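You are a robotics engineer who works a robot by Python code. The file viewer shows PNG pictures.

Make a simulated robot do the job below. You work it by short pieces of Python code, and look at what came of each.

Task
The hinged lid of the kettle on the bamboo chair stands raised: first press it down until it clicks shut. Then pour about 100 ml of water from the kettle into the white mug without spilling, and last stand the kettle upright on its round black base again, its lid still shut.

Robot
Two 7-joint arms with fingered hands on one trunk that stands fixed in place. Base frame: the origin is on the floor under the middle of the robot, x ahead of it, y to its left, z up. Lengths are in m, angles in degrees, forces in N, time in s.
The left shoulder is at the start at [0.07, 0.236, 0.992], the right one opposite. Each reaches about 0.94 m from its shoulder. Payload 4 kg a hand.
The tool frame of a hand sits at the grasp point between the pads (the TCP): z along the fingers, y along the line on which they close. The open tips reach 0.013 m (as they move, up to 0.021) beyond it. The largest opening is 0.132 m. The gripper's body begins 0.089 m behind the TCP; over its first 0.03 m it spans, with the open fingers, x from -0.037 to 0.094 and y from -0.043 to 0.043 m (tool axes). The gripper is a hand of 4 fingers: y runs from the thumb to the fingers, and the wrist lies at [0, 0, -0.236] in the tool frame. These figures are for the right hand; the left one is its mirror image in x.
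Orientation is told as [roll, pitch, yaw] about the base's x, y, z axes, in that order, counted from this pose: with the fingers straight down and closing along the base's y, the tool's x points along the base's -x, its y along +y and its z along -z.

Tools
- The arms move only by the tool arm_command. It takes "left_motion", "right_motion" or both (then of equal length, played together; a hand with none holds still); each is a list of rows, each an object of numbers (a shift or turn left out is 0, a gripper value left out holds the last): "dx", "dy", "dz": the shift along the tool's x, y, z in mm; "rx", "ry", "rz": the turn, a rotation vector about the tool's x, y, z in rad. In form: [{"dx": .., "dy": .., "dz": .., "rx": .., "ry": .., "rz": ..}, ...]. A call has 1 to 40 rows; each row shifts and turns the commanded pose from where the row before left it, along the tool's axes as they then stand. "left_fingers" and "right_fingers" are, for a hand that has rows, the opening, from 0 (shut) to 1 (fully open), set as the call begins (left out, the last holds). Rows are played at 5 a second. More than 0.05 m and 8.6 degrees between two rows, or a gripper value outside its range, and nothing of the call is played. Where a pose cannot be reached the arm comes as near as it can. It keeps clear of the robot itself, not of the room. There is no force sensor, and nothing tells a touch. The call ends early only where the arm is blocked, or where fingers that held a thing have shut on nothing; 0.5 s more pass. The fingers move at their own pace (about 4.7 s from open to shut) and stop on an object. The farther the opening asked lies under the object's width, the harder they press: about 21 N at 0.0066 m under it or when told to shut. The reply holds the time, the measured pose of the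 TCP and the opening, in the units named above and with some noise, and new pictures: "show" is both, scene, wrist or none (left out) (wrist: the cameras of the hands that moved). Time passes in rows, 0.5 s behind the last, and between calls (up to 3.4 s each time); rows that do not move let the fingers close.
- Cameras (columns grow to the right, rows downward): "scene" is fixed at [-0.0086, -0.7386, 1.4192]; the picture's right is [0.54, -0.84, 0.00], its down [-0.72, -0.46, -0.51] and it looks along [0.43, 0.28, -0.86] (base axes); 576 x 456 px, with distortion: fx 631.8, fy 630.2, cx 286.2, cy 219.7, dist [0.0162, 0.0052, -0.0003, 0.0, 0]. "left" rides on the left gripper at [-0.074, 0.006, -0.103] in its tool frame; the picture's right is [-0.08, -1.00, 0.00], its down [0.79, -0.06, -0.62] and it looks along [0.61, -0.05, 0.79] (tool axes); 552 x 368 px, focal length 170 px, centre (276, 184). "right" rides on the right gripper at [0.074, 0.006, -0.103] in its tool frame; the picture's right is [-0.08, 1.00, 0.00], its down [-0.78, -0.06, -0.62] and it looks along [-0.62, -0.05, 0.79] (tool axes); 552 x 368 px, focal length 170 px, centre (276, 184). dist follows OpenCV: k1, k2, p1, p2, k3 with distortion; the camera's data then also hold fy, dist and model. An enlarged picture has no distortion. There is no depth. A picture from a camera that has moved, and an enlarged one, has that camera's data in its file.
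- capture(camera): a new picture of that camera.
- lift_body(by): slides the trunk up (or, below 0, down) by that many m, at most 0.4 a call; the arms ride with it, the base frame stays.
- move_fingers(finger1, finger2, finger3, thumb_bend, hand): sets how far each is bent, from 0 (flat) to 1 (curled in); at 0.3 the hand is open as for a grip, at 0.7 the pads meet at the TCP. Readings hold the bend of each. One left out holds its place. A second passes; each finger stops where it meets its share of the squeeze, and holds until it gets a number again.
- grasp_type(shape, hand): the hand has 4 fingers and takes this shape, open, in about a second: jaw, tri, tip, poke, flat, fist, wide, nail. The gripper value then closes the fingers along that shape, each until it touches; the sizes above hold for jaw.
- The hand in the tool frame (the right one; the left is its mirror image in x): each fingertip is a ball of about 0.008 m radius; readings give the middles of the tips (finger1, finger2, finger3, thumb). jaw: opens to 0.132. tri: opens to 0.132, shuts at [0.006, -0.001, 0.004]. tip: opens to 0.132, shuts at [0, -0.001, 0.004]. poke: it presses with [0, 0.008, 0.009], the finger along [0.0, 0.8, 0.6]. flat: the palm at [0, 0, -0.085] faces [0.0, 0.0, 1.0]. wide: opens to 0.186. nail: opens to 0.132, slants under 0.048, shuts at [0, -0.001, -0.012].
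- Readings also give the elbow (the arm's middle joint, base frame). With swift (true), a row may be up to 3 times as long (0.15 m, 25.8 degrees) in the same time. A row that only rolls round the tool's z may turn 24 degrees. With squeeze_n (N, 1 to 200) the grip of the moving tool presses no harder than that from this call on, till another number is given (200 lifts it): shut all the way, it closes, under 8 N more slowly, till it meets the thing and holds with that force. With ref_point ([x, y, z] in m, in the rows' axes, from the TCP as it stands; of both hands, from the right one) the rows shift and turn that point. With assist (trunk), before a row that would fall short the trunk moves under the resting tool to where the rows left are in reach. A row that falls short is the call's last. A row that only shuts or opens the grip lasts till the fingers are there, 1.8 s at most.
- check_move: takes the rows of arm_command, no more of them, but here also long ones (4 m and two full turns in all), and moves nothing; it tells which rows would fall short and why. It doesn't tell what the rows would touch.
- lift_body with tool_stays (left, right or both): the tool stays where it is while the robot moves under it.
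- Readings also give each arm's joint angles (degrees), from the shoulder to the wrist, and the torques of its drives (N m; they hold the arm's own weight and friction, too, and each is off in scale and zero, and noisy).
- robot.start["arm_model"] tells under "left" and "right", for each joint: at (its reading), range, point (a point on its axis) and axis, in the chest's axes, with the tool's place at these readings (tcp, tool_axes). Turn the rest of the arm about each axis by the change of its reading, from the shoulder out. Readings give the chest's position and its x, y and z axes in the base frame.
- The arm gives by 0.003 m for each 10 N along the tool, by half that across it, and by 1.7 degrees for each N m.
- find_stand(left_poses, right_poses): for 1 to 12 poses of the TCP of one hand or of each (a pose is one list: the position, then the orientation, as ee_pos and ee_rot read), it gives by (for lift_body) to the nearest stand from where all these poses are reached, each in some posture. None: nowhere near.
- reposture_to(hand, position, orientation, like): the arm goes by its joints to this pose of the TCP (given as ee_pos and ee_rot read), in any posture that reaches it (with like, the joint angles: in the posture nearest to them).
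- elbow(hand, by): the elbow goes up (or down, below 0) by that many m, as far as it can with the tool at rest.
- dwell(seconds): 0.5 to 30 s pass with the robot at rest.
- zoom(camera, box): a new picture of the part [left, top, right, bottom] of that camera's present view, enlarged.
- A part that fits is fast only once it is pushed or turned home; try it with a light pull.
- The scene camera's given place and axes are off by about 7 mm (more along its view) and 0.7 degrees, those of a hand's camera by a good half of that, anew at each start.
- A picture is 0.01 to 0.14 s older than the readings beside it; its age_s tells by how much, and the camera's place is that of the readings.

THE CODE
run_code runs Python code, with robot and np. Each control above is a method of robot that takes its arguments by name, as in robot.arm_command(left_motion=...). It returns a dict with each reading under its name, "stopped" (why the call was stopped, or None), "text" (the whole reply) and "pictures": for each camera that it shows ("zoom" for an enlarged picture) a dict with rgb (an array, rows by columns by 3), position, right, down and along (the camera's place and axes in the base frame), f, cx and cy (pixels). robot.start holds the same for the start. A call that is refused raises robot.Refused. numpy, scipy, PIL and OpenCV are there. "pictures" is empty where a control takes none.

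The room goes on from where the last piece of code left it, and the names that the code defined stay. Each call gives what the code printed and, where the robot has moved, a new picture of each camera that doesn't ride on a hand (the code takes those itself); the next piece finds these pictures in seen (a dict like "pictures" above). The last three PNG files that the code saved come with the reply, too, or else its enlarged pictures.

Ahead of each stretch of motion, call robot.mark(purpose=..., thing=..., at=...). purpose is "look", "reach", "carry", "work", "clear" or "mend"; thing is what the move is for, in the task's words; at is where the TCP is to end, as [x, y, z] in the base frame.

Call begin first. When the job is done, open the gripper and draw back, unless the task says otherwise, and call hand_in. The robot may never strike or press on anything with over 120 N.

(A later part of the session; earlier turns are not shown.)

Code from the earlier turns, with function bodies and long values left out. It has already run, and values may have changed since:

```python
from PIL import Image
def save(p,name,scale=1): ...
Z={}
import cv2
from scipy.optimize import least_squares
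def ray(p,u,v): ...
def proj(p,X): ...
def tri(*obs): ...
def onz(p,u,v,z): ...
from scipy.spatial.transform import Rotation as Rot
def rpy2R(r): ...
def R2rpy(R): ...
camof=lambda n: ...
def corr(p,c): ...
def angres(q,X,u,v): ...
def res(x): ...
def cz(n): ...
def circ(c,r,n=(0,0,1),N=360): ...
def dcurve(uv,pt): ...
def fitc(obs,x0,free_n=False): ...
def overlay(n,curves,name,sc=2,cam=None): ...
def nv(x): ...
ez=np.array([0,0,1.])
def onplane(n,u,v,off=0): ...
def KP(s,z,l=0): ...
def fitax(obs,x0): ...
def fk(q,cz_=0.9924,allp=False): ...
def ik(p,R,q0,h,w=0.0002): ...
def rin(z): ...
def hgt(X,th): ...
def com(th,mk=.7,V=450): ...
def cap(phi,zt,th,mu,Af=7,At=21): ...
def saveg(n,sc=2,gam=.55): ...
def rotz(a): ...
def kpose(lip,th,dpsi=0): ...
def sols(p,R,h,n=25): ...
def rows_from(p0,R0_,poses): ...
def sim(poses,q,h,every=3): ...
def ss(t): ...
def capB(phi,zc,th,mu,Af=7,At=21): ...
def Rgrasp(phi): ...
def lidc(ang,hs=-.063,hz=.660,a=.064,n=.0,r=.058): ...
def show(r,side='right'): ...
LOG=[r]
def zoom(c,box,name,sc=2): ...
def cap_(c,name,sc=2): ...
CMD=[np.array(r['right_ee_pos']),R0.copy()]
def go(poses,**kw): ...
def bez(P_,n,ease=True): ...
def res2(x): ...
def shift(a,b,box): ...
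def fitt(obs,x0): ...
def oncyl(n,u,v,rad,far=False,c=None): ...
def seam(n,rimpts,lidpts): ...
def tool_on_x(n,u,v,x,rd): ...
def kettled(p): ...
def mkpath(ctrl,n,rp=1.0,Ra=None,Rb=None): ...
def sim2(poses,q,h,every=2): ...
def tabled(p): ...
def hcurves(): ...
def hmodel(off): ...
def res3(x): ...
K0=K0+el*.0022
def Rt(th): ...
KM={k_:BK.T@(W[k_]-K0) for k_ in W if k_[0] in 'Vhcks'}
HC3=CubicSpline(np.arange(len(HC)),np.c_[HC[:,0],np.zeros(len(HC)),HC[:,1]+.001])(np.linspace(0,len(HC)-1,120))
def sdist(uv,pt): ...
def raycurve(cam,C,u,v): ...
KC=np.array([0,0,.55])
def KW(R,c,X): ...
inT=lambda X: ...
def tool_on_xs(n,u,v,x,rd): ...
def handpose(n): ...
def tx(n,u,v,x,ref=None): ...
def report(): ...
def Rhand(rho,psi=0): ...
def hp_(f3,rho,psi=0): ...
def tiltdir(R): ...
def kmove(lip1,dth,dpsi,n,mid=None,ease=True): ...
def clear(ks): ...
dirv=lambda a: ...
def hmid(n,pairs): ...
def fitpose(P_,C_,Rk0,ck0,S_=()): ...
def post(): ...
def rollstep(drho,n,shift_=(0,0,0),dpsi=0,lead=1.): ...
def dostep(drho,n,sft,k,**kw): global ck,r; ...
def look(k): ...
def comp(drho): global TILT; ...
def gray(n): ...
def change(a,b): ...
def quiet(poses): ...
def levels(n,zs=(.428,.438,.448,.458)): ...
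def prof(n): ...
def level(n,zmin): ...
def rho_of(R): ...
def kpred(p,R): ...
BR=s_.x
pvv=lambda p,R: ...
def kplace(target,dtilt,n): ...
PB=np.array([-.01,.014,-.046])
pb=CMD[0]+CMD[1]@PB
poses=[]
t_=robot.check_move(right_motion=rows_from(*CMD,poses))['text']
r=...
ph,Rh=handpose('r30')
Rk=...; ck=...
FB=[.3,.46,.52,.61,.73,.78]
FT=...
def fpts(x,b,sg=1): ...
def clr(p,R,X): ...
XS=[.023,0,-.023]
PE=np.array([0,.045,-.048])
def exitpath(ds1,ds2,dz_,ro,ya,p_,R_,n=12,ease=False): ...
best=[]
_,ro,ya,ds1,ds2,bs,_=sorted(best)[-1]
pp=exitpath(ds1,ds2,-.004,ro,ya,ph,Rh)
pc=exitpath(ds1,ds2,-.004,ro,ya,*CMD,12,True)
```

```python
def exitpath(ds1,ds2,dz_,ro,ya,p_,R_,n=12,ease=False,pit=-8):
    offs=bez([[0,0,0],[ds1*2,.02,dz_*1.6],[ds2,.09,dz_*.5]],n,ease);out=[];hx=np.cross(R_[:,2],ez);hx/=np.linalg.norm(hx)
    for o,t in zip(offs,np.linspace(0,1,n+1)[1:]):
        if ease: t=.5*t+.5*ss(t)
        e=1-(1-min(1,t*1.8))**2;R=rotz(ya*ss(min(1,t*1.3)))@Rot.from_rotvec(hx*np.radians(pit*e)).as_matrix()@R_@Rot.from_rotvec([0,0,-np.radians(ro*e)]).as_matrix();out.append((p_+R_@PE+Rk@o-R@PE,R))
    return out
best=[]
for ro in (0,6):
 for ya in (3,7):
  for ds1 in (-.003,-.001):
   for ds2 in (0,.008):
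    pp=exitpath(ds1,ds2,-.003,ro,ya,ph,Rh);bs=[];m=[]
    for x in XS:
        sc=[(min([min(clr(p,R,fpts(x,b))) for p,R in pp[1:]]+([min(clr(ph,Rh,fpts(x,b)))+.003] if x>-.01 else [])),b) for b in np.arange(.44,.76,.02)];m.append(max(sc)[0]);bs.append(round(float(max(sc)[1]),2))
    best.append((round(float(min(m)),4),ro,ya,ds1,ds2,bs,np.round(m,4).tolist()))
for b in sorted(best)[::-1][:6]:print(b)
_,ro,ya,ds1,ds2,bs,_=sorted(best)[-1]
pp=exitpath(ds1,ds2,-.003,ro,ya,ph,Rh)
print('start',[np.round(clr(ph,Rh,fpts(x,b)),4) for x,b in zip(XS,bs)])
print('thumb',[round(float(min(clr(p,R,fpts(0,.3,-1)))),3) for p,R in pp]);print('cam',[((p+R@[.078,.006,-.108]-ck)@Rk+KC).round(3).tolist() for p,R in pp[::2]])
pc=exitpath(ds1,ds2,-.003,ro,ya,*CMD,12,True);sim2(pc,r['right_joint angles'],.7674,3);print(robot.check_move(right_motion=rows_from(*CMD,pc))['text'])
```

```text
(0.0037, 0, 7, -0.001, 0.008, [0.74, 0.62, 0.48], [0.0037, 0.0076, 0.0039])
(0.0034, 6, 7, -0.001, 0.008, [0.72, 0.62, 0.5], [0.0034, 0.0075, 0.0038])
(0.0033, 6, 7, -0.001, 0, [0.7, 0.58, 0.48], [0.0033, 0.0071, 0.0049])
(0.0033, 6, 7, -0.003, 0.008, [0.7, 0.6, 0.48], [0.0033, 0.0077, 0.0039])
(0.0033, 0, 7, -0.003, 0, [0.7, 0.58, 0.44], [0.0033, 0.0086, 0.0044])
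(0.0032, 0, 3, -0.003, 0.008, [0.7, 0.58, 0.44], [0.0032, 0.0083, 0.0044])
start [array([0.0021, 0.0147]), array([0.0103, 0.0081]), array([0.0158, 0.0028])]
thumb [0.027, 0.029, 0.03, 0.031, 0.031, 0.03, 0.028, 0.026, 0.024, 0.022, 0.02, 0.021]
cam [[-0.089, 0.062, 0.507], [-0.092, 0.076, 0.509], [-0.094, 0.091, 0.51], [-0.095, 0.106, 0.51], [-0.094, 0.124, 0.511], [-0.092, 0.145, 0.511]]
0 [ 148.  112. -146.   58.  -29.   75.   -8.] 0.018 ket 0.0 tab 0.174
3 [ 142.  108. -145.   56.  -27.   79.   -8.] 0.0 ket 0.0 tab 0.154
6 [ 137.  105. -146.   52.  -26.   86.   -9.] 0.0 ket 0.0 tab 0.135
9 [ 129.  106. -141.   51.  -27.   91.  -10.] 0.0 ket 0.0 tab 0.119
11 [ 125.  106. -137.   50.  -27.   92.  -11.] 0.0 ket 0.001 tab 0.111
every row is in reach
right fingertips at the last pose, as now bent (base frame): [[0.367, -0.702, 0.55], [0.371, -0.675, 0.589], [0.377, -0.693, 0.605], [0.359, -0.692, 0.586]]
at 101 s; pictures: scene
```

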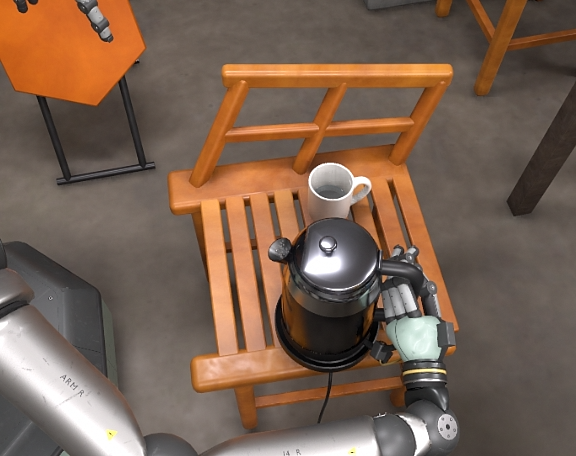

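```python
def tabd(p):
    c=np.array([.125,-.845]);u=np.array([1,-1])/2**.5;v=np.array([-1,-1])/2**.5;d=p[:2]-c
    return min(np.linalg.norm([max(0,-d@u),max(0,-d@v),max(0,.695-p[2],p[2]-.85)]),np.linalg.norm(p[:2]-[.172,-.952]))
def armclear(q,h):
    ps=fk(q,h,True)[2];return round(float(min(tabd(a+(b-a)*u) for a,b in [(ps[3],ps[4]),(ps[4],ps[5])] for u in np.linspace(0,1,8))),3),ps[4].round(3),ps[5].round(3)
for L in LOG[5:11]+LOG[-3:]: print(L['time'],armclear(L['right_joint angles'],L['chest position'][2]))
q=np.array(r['right_joint angles'])
for p,R in pc: q,e=ik(p,R,q,.7674);print(armclear(q,.7674))
```

```text
13.9 (0.119, array([ 0.06 , -0.686,  0.767]), array([ 0.121, -0.726,  0.738]))
15.9 (0.138, array([ 0.06 , -0.687,  0.652]), array([ 0.121, -0.727,  0.623]))
18.4 (0.139, array([ 0.109, -0.751,  0.589]), array([ 0.163, -0.801,  0.561]))
20.0 (0.149, array([ 0.141, -0.744,  0.587]), array([ 0.199, -0.79 ,  0.56 ]))
23.7 (0.122, array([ 0.139, -0.745,  0.623]), array([ 0.199, -0.79 ,  0.599]))
26.3 (0.106, array([ 0.154, -0.741,  0.681]), array([ 0.218, -0.782,  0.661]))
96.1 (0.133, array([ 0.18 , -0.754,  0.613]), array([ 0.24 , -0.804,  0.611]))
98.6 (0.167, array([ 0.207, -0.753,  0.579]), array([ 0.266, -0.804,  0.572]))
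100.6 (0.158, array([ 0.211, -0.762,  0.591]), array([ 0.268, -0.805,  0.559]))
(0.146, array([ 0.212, -0.773,  0.602]), array([ 0.264, -0.807,  0.556]))
(0.141, array([ 0.21 , -0.775,  0.606]), array([ 0.262, -0.811,  0.56 ]))
(0.135, array([ 0.209, -0.779,  0.612]), array([ 0.259, -0.816,  0.564]))
(0.128, array([ 0.207, -0.783,  0.618]), array([ 0.255, -0.821,  0.569]))
(0.122, array([ 0.205, -0.787,  0.622]), array([ 0.251, -0.827,  0.572]))
(0.116, array([ 0.202, -0.792,  0.624]), array([ 0.246, -0.833,  0.573]))
(0.111, array([ 0.198, -0.795,  0.625]), array([ 0.239, -0.838,  0.574]))
(0.105, array([ 0.191, -0.799,  0.626]), array([ 0.231, -0.842,  0.574]))
(0.099, array([ 0.183, -0.801,  0.627]), array([ 0.221, -0.845,  0.574]))
(0.093, array([ 0.174, -0.803,  0.627]), array([ 0.211, -0.848,  0.574]))
(0.088, array([ 0.166, -0.805,  0.628]), array([ 0.202, -0.85 ,  0.575]))
(0.085, array([ 0.16 , -0.806,  0.629]), array([ 0.195, -0.852,  0.575]))
at 101 s; pictures: none, as the robot has not moved
```

```python
robot.mark(purpose='clear',thing='kettle',at=pc[-1][0].tolist())
r=robot.move_fingers(finger1=.73,finger2=.61,finger3=.48,thumb_bend=.3,hand='right');show(r)
cap_('right','r31');saveg('r31');zoom('scene',[250,160,470,385],'s31');print(shift('s30','s31',[95,150,250,215]))
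```

```text
t 101.9 stopped None
  ee_pos [0.4667, -0.678, 0.5813]
  ee_rot [104.9, -56.6, -69.6]
  finger_gap 0.0289
  bend [0.74, 0.61, 0.47, 0.67]
  fingertips [[0.0233, 0.0005, 0.0026], [0.0, 0.0239, 0.006], [-0.0235, 0.0473, 0.0024], [-0.0004, -0.0345, 0.0113]]
  joint angles [145.8, 113.1, -147.3, 60.7, -12.4, 75.6, 4.4]
  joint torques [5.07, -22.3, 11.14, 4.28, 1.31, 1.12, 0.02]
  elbow [0.0259, -0.562, 0.6569]
  chest [0.0031, -0.0033, 0.7671]
(array([-5.59,  0.94]), 0.973)
at 102 s; pictures: scene, r31.png, s31.png
```

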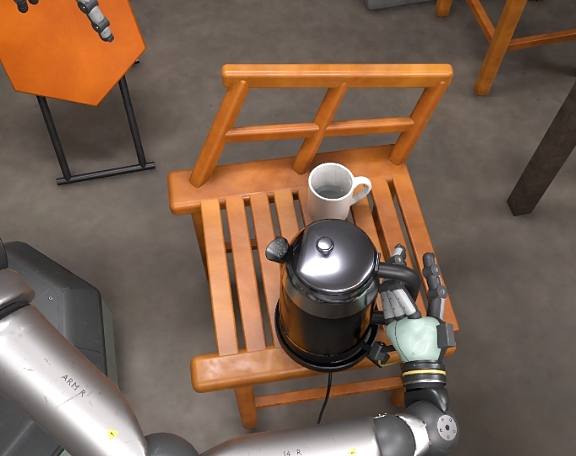

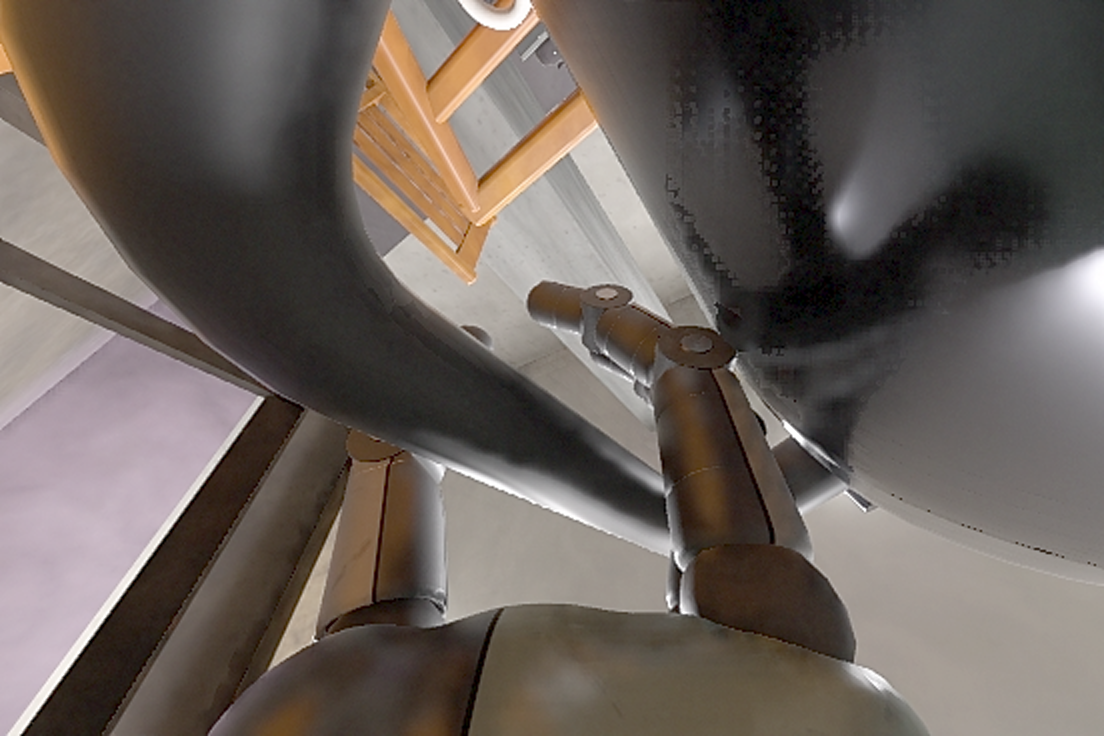

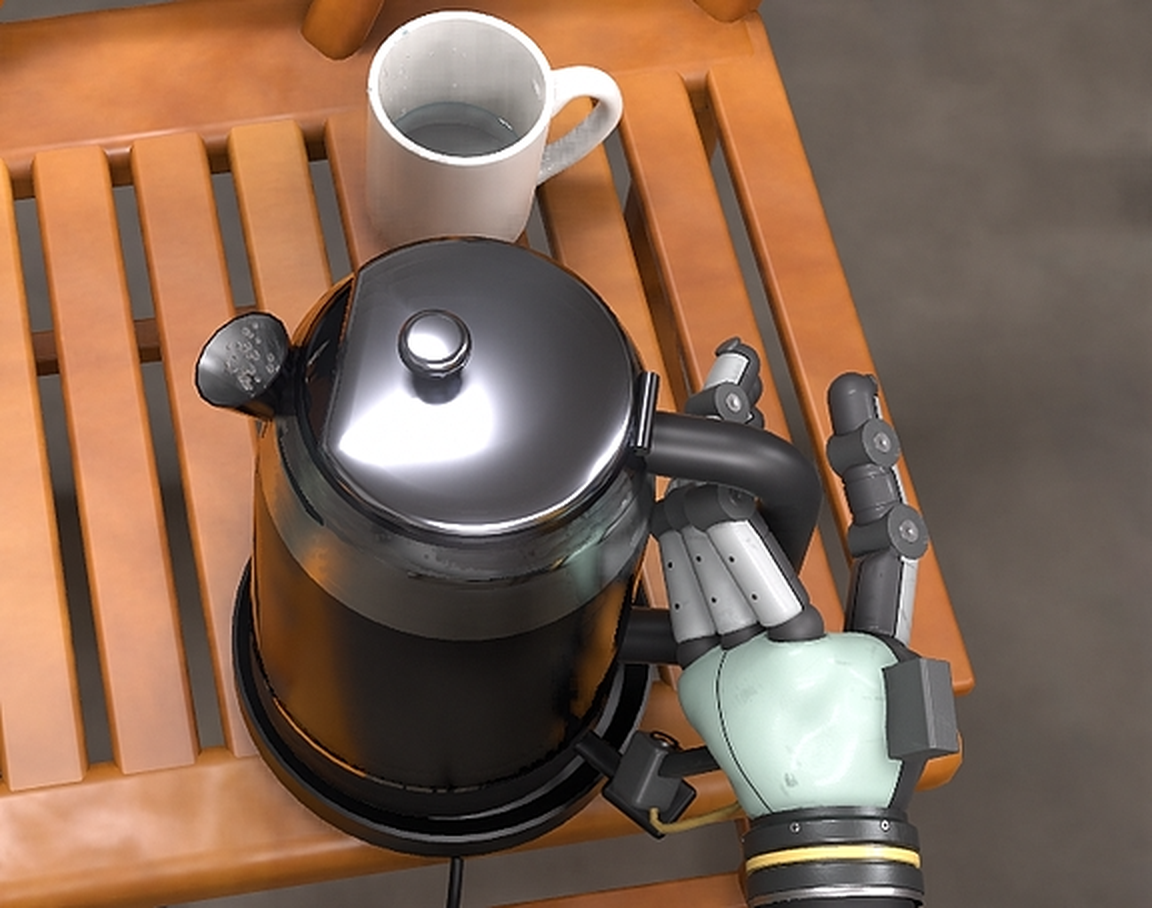

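```python
ph,Rh=handpose('r31');U_,_,V_=np.linalg.svd(Rk);Rk=U_@V_
Rk,ck=fitpose([('h2','s31',648,373),('h1','s31',639,451),('c1','s31',321,449),('c2','s31',357,270),('kn2','s31',435,344),('sp','s31',243,361)],
 [('B','s31',[(440,788),(510,771),(330,755)])],Rk,ck,[('r31',[(62,155),(352,150),(200,338),(420,305),(400,447),(530,383),(560,510),(625,452)])])
report();print('bottom centre',KW(Rk,ck,[0,0,.434]))
print('f1',tx('r31',697,343,.0335),tx('r31',607,293,.0325),'f3',tx('s31',733,500,-.0335,'r31'),tx('s31',734,402,-.0325,'r31'))
FP=[np.array([[.03,-.089],tx('r31',697,343,.0335),tx('r31',607,293,.0325),[.002,.001]]),None,np.array([[.03,-.089],[.058,-.054],[.054,-.023],[.046,.004]])]
def fp2(i):
    if FP[i] is None: return fpts(0,.61)
    v=FP[i];t=np.linspace(0,3,19);return np.c_[np.full(19,XS[i]),np.interp(t,range(4),v[:,0]),np.interp(t,range(4),v[:,1])]
print('now',[np.round(clr(ph,Rh,fp2(i)),4) for i in range(3)])
best=[]
for ro in (0,3):
 for ya in (4,7):
  for ds1 in (-.003,-.001,.001,.003):
   for ds2 in (0,.005,.01,.015):
    pp=exitpath(ds1,ds2,-.004,ro,ya,ph,Rh);m=[min(min(clr(p,R,fp2(i))) for p,R in pp[1:]) for i in range(3)]
    best.append((round(float(min(m)),4),ro,ya,ds1,ds2,np.round(m,4).tolist()))
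for b in sorted(best)[::-1][:5]:print(b)
_,ro,ya,ds1,ds2,_=sorted(best)[-1]
pc=exitpath(ds1,ds2,-.004,ro,ya,*CMD,12,True);print(robot.check_move(right_motion=rows_from(*CMD,pc))['text'])
zoom('left',[430,110,552,240],'l31');saveg('l31');cap_('right','r31b')
```

```text
res [-1.  -0.2 -0.6 -0.3 -1.1 -0.3  0.3  0.2  0.2 -1.1  0.4 -0.4 -0.3  0.5
 -0.   0.4  0.2  0.2  0.4 -1.5  1.7 -0.7 -0.7 -0.1 -0.6 -1.3 -0.9 -0.8
 -2.9]
centre [ 0.3721 -0.5926  0.551 ] yaw,tilt,roll [1.106e+02 7.000e-01 1.000e-01]
bar in tool [[-0.0493  0.0601 -0.0414]
 [-0.0436  0.0456 -0.0452]
 [-0.0296  0.0334 -0.0485]
 [-0.0106  0.0197 -0.0522]
 [ 0.0254 -0.0072 -0.0594]
 [ 0.055  -0.0265 -0.0646]]
cam in kettle [-0.09   0.05   0.501] switch [-0.1    0.073  0.458] [-0.112  0.053  0.461]
lowest [ 0.354 -0.523  0.432] lip [ 0.3385 -0.5026  0.6409] axis tilt 0.7 dir 104.7
PIPs in kettle [array([-0.099,  0.003,  0.618]), array([-0.091,  0.001,  0.595]), array([-0.087, -0.003,  0.57 ]), array([-0.148, -0.021,  0.556])]
bottom centre [ 0.37243398 -0.59387568  0.43500769]
f1 [ 0.0351 -0.0466] [ 0.0199 -0.018 ] f3 [ 0.0633 -0.0497] [ 0.0579 -0.0132]
now [array([0.0057, 0.0114]), array([0.012 , 0.0054]), array([0.0162, 0.0025])]
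(0.0046, 0, 7, 0.003, 0, [0.0047, 0.0063, 0.0046])
(0.0046, 0, 4, 0.003, 0.005, [0.0046, 0.0061, 0.005])
(0.0044, 0, 7, 0.001, 0, [0.0046, 0.0073, 0.0044])
(0.0041, 0, 4, 0.001, 0.005, [0.0041, 0.0074, 0.0045])
(0.0038, 3, 4, 0.003, 0.005, [0.0038, 0.0064, 0.0041])
every row is in reach
right fingertips at the last pose, as now bent (base frame): [[0.372, -0.694, 0.555], [0.371, -0.686, 0.587], [0.364, -0.682, 0.619], [0.407, -0.72, 0.555]]
at 102 s; pictures: scene, l31.png, r31b.png
```

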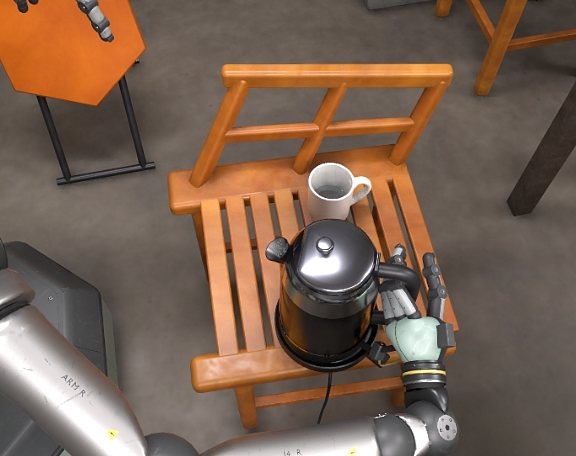

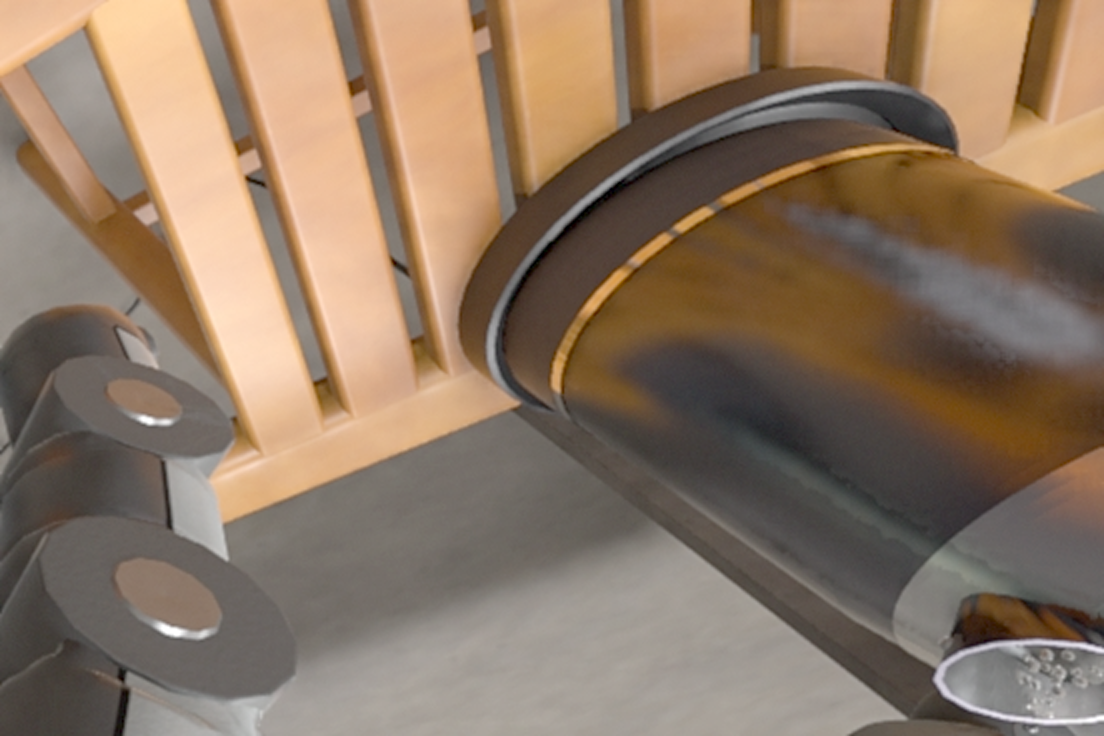

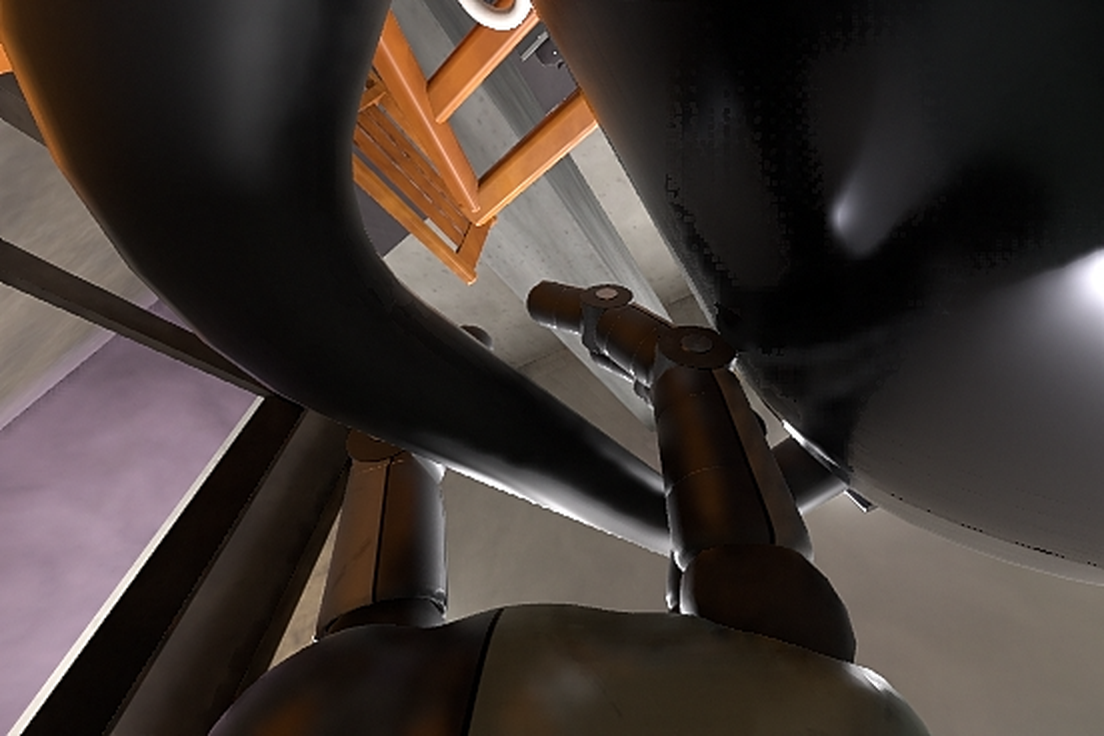

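```python
pc=exitpath(.0015,.005,-.003,0,4,*CMD,12,True);t_=robot.check_move(right_motion=rows_from(*CMD,pc))['text'];assert t_.startswith('every'),t_
robot.mark(purpose='clear',thing='kettle',at=pc[-1][0].tolist())
r=robot.dwell(seconds=.5);print(r['right_bend'],r['right_fingertips'])
if r['right_fingertips'][3][1]<-.05:
    r=go(pc)
cap_('right','r32');saveg('r32');zoom('scene',[250,160,470,385],'s32');print(shift('s31','s32',[90,150,245,215]))
```

```text
[0.74, 0.61, 0.5, 0.33] [[0.0235, 0.0013, 0.0007], [0.0, 0.0239, 0.006], [-0.0234, 0.0411, 0.0064], [0.0003, -0.0649, 0.0088]]
t 105.2 stopped None
  ee_pos [0.3757, -0.7036, 0.5754]
  ee_rot [89.7, -57.7, -53.1]
  finger_gap 0.0687
  bend [0.73, 0.61, 0.48, 0.26]
  fingertips [[0.0225, 0.0017, 0.0011], [-0.0004, 0.0229, 0.0059], [-0.0225, 0.0452, 0.005], [-0.0004, -0.0779, 0.0028]]
  joint angles [119.4, 111.2, -131.0, 58.0, -12.5, 86.0, 3.0]
  joint torques [1.55, -13.59, 8.87, 1.41, 0.77, 0.73, -0.08]
  elbow [-0.0111, -0.5683, 0.6978]
  chest [0.0026, -0.0029, 0.7672]
  err mm [-0.7  0.4  0.5] deg [-0.11  0.15 -0.29]
(array([2.41, 0.79]), 0.981)
at 105 s; pictures: scene, r32.png, s32.png
```

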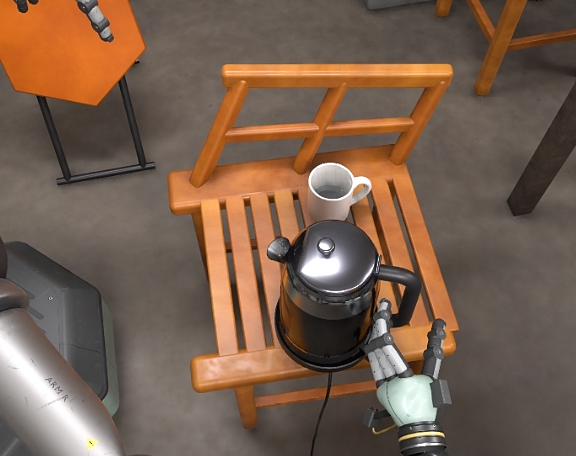

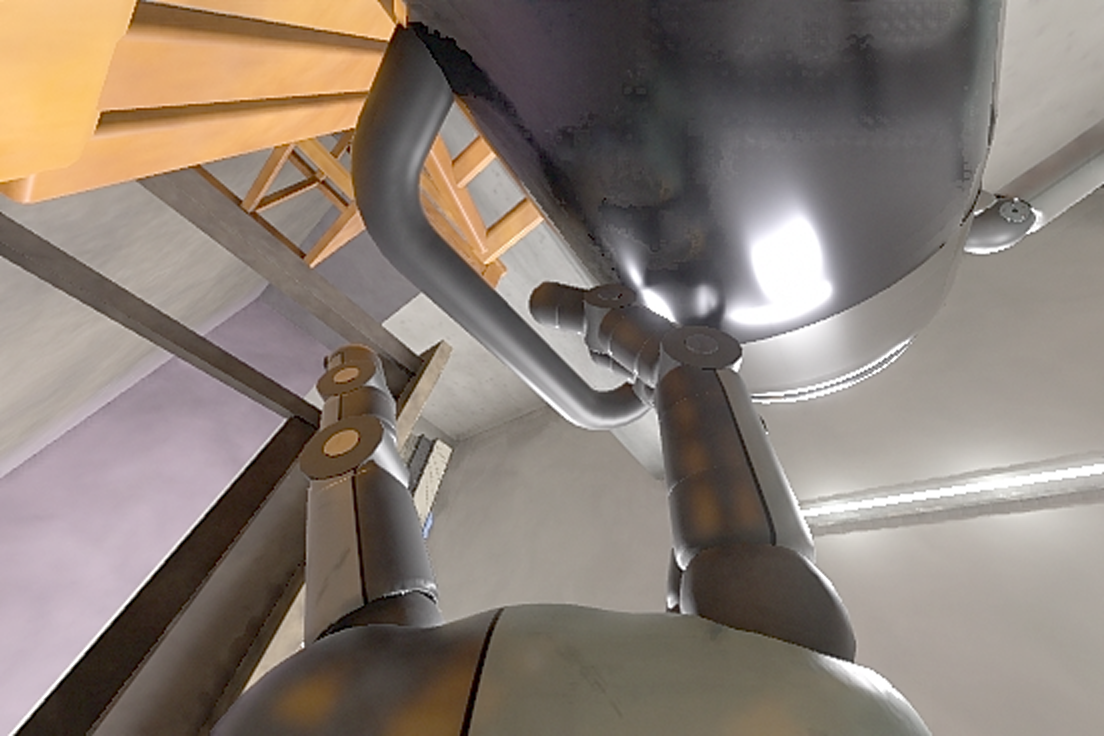

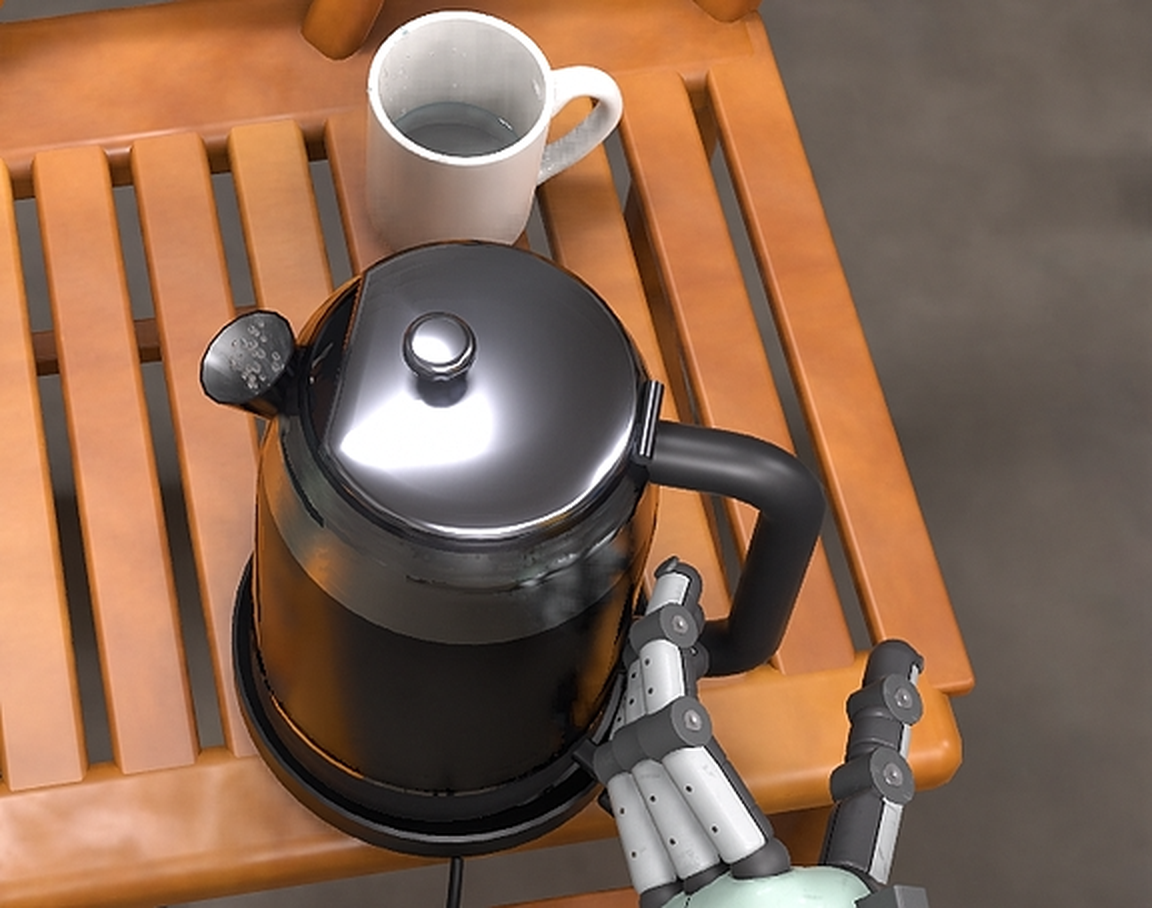

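```python
ck=ck+[-.001,-.002,0]
Rb=rotz(-36)@CMD[1];pb=np.array([.255,-.74,.578])
path=mkpath([CMD[0],CMD[0]+[-.05,-.035,0],pb],13,.9,Rb=Rb)
q=np.array(r['right_joint angles']);ok=True
for i,(p,R) in enumerate(path):
    q,e=ik(p,R,q,.7674);c=min(min(clr(p,R,fpts(x,max(.3,b-.035*(i+2))))) for x,b in zip(XS,(.73,.61,.48)));print(i,q.round(0),round(e,3),armclear(q,.7674)[0],round(c,3));ok&=c>.001 and armclear(q,.7674)[0]>.075
t_=robot.check_move(right_motion=rows_from(*CMD,path))['text'];print(t_)
if ok and t_.startswith('every'):
    robot.mark(purpose='clear',thing='kettle',at=pb.tolist())
    r=go(path,right_fingers=1.0)
    cap_('right','r33');saveg('r33');zoom('left',[430,110,552,240],'l33');saveg('l33');zoom('scene',[255,180,445,380],'s33')
```

```text
0 [ 120.  113. -131.   58.  -13.   84.    3.] 0.0 0.099 0.007
1 [ 118.  115. -128.   61.  -13.   82.    3.] 0.0 0.102 0.009
2 [ 116.  118. -126.   64.  -13.   79.    3.] 0.0 0.106 0.011
3 [ 115.  121. -123.   67.  -13.   75.    3.] 0.0 0.112 0.014
4 [ 114.  124. -121.   70.  -13.   72.    4.] 0.0 0.119 0.019
5 [ 113.  127. -119.   73.  -13.   69.    4.] 0.0 0.126 0.023
6 [ 112.  130. -118.   76.  -13.   66.    4.] 0.0 0.134 0.028
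7 [ 112.  133. -116.   79.  -13.   63.    4.] 0.0 0.142 0.033
8 [ 111.  136. -115.   81.  -12.   60.    5.] 0.0 0.152 0.038
9 [ 111.  139. -114.   84.  -12.   57.    5.] 0.0 0.162 0.042
10 [ 111.  142. -113.   86.  -12.   55.    5.] 0.0 0.172 0.046
11 [ 110.  144. -113.   88.  -12.   53.    5.] 0.0 0.181 0.051
12 [ 110.  145. -112.   89.  -11.   52.    5.] 0.0 0.188 0.055
every row is in reach
right fingertips at the last pose, as now bent (base frame): [[0.258, -0.725, 0.56], [0.262, -0.72, 0.591], [0.261, -0.713, 0.622], [0.26, -0.805, 0.537]]
t 108.9 stopped None
  ee_pos [0.2566, -0.7387, 0.5804]
  ee_rot [89.7, -57.6, -88.9]
  finger_gap 0.1315
  bend [0.3, 0.3, 0.3, 0.29]
  fingertips [[0.0231, 0.0732, 0.0049], [-0.0001, 0.0741, 0.0047], [-0.0224, 0.0745, 0.0043], [0.0, -0.0766, 0.0035]]
  joint angles [109.9, 145.7, -111.6, 90.3, -11.7, 51.3, 5.4]
  joint torques [-8.45, -7.84, 10.54, 3.35, 1.3, 0.54, 0.0]
  elbow [-0.1791, -0.4555, 0.6631]
  chest [0.0009, -0.0006, 0.767]
  err mm [1.6 1.3 2.4] deg [ 0.1   0.19 -0.09]
at 109 s; pictures: scene, r33.png, l33.png, s33.png
```

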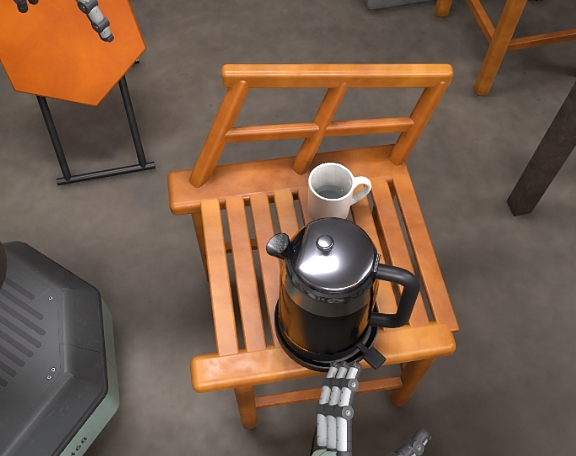

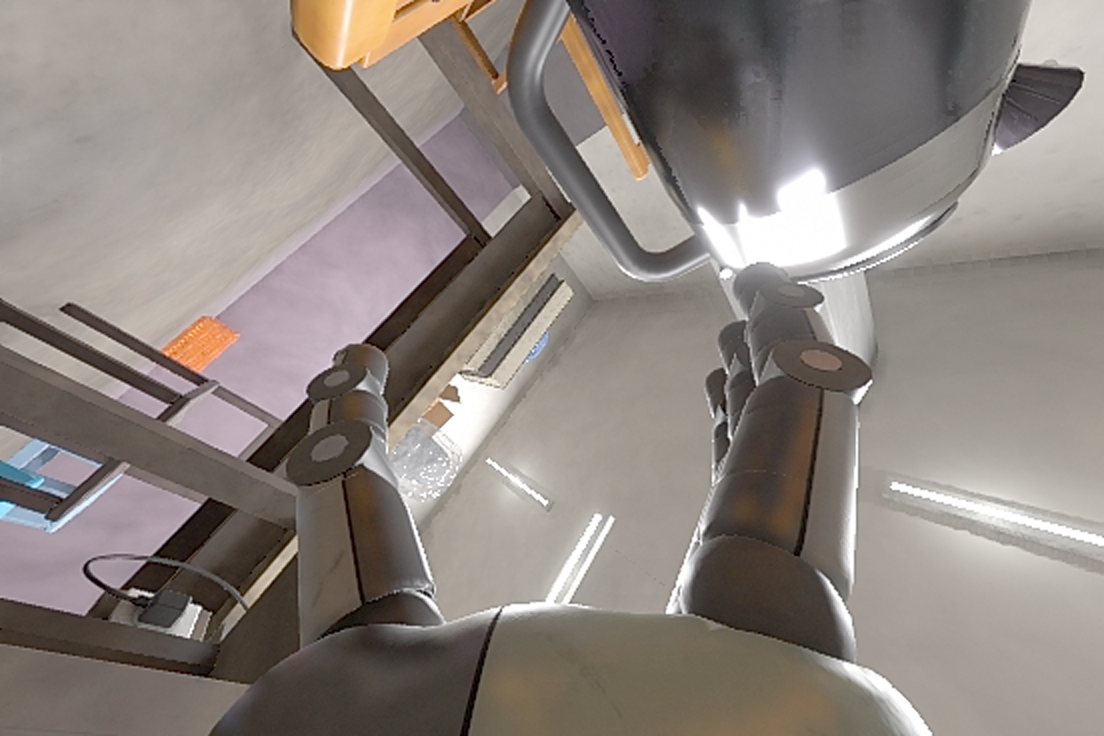

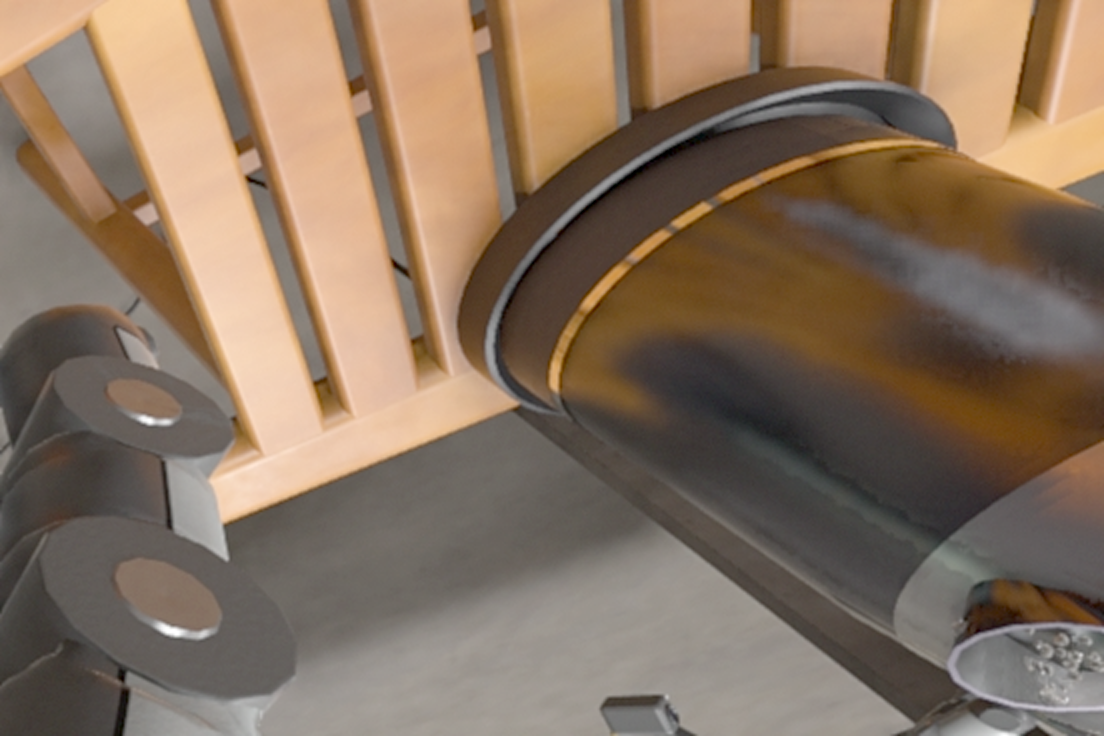

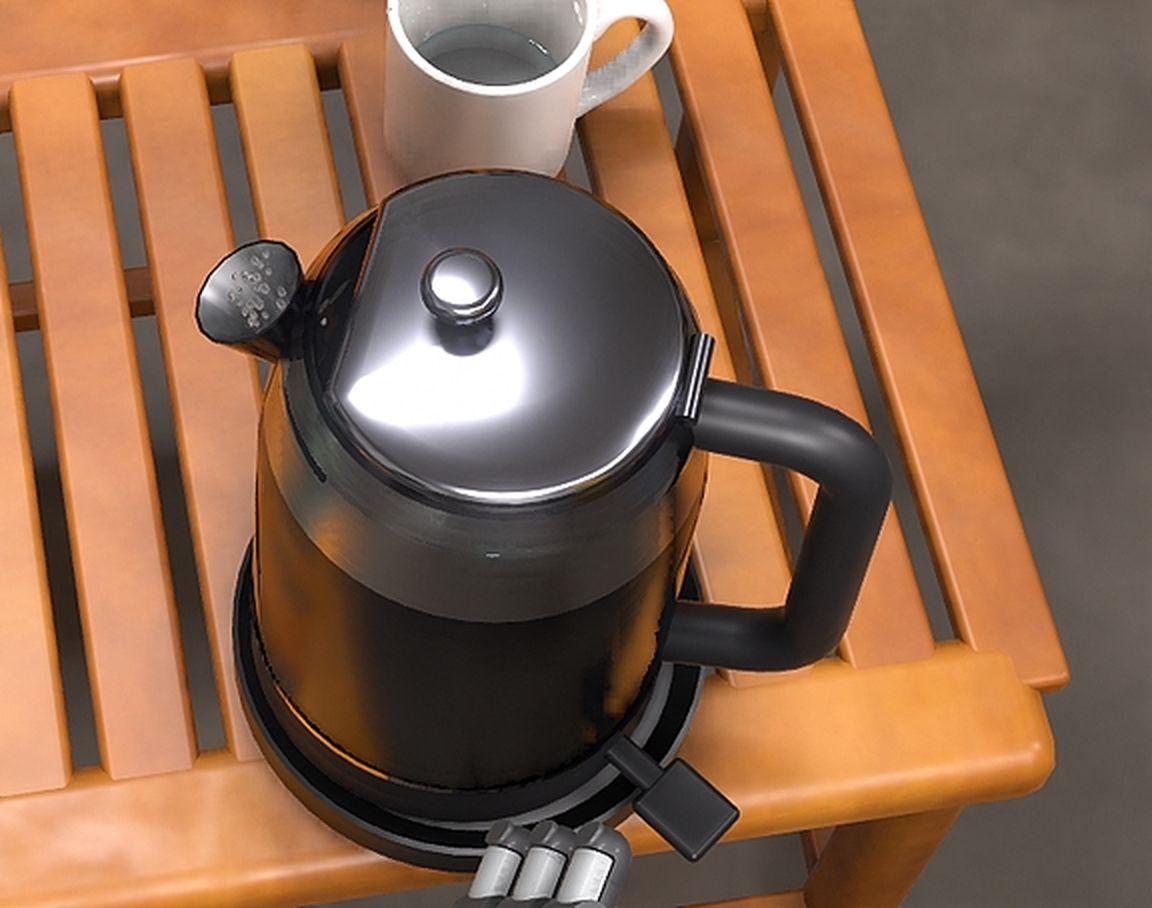

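```python
Rk,ck=fitpose([('h2','s33',704,334),('h1','s33',688,423),('c1','s33',328,397),('c2','s33',385,196),('kn2','s33',461,286),('sp','s33',250,292)],
 [('B','l33',[(555,385),(640,257),(760,180),(920,143)]),('B','s33',[(470,791),(370,773),(300,715),(570,767)])],Rk,ck,[('r33',[(508,90),(543,90),(550,185),(580,165),(650,281),(655,252)])])
print('bottom centre',KW(Rk,ck,[0,0,.434]).round(4),'start',K0.round(4))
print('switch predicted',(proj(cz('s33'),KW(Rk,ck,[KM['sw'],KM['sw2']]))*2).round(),'seen',(694,861),(738,812))
s_=least_squares(lambda x:[raycurve(cz(n),circ([x[0],x[1],BR[2]],BR[3]),u/2,v/2)*1000 for n,L in [('s33',[(238,640),(420,849),(701,670)]),('l33',[(492,350),(545,411),(830,89),(650,150),(955,135)])] for u,v in L],[.377,-.595],x_scale=.01);print('base',s_.x.round(4),s_.fun.round(1))
zoom('scene',[295,150,385,230],'sM34');lv=level('sM34',.446);print(lv,'ml',np.pi*3.57**2*((lv[0]+lv[2])/2-.4237)*100)
zoom('scene',[265,290,395,380],'s34b');saveg('s34b',2,.5)
im0=np.asarray(Z['lK0']['rgb'])[110:220,430:552];cap_('left','l34');im1=np.asarray(Z['l34']['rgb'])[110:220,430:552]
Image.fromarray(cv2.resize(((np.hstack([im0,im1])/255.)**.55*255).astype('uint8'),None,fx=5,fy=5,interpolation=cv2.INTER_CUBIC)).save('l34.png')
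```

```text
res [-0.1 -0.7 -0.1  0.9 -2.3  0.2  0.4 -0.5  0.1 -1.   1.6 -0.1 -0.3 -0.3
 -0.2  0.2  0.8  0.3  1.5 -2.  -1.   2.1 -0.5  1.2  0.7  0.1 -4.4  0.8
  4.  -4.1 -3.6  1.8]
centre [ 0.3728 -0.5909  0.5508] yaw,tilt,roll [107.2   0.4   0.9]
bottom centre [ 0.3713 -0.5922  0.4348] start [ 0.3769 -0.5937  0.    ]
switch predicted [[697. 869.]
 [744. 820.]] seen (694, 861) (738, 812)
base [ 0.3744 -0.5952] [-1.5  0.2 -0.4 -0.3  0.2 -1.2  2.  -0.4]
(0.4492499999999992, -10.87459945678711, 0.4464999999999995, -2.91351318359375) ml 96.79496957945297
at 109 s; pictures: sM34.png, s34b.png, l34.png
```

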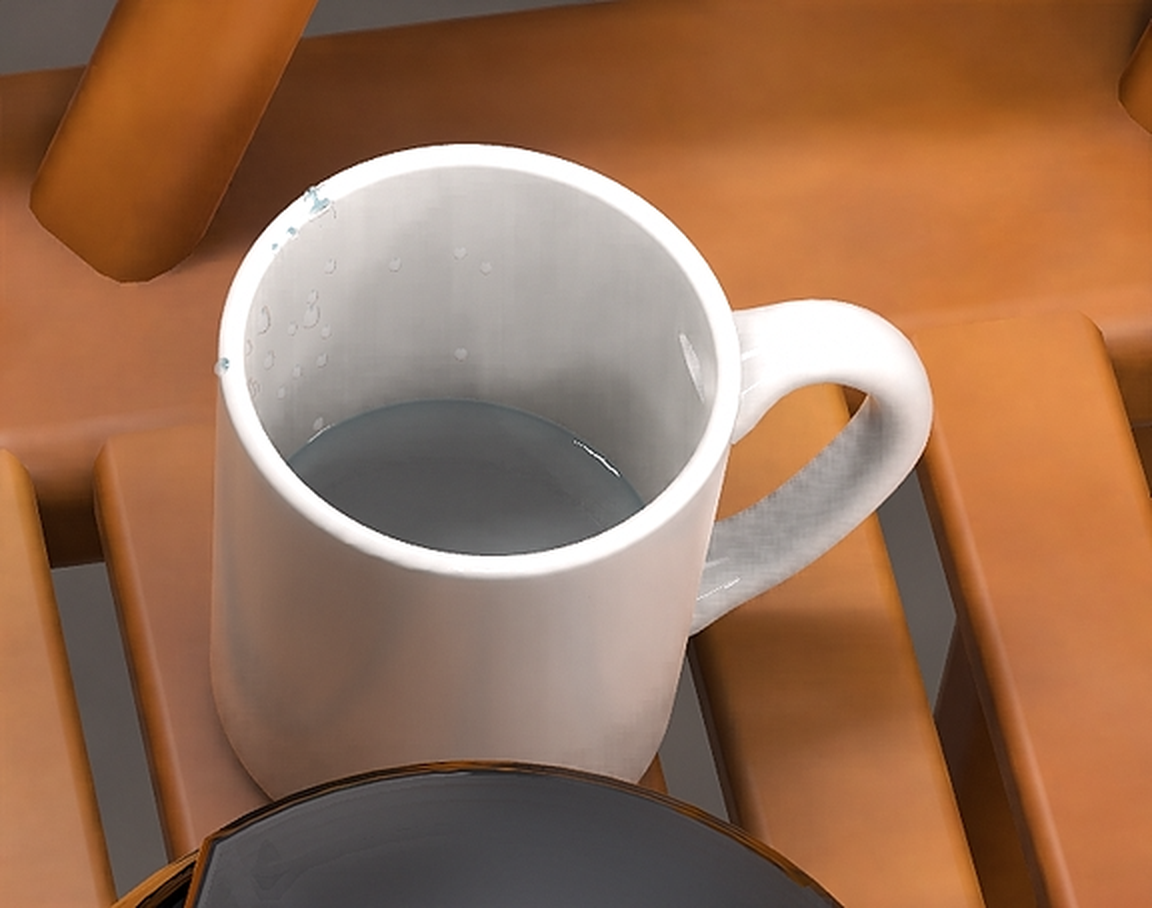

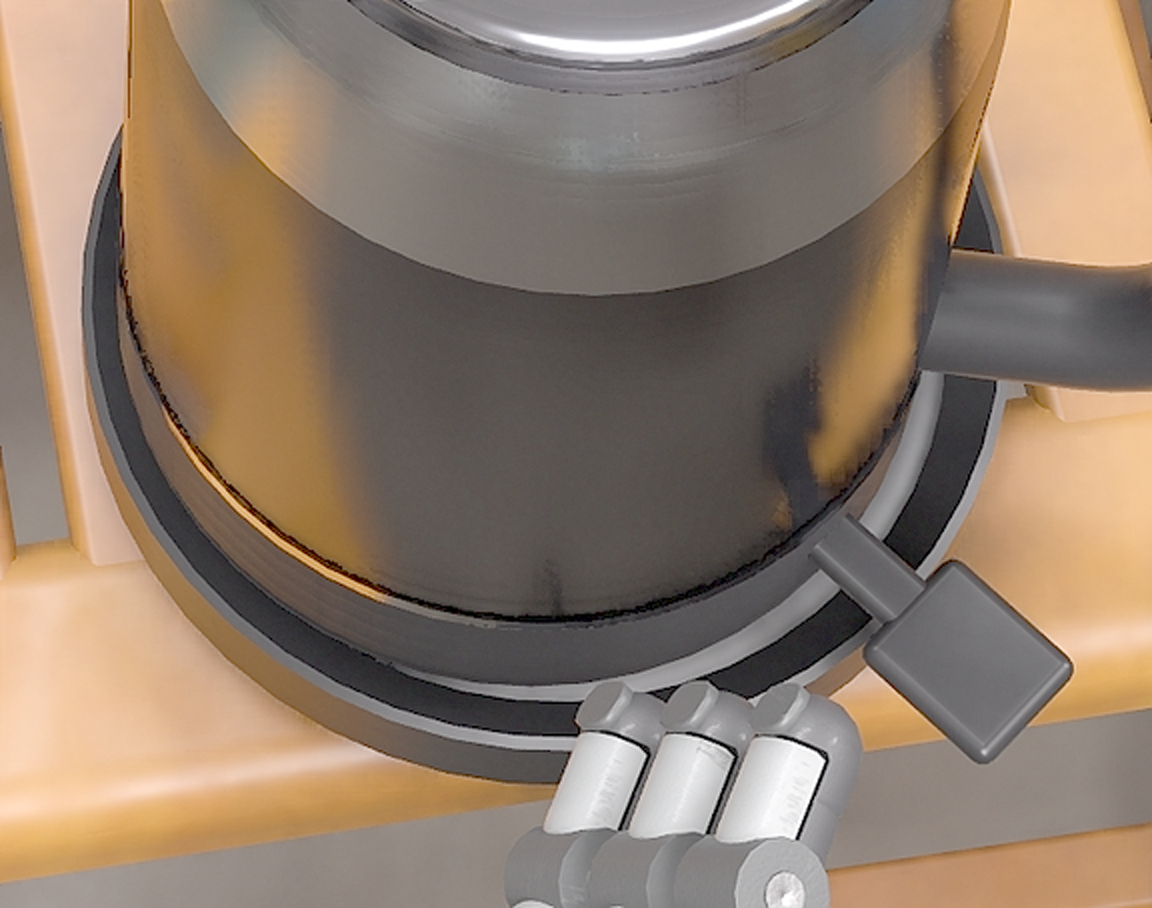

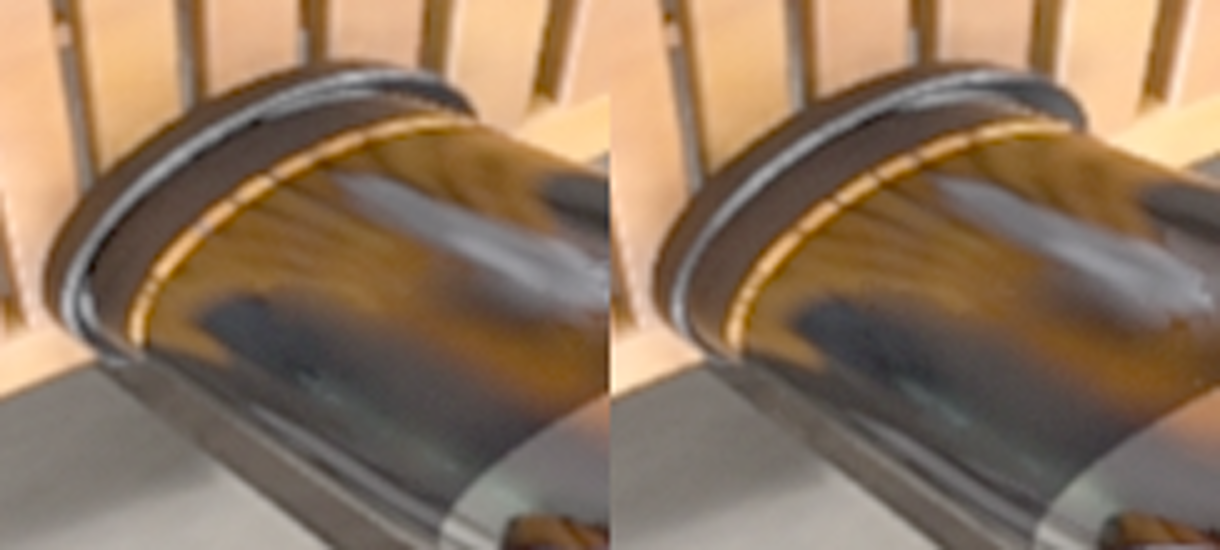

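Request:
hand_in()

```text
Handed in.
```

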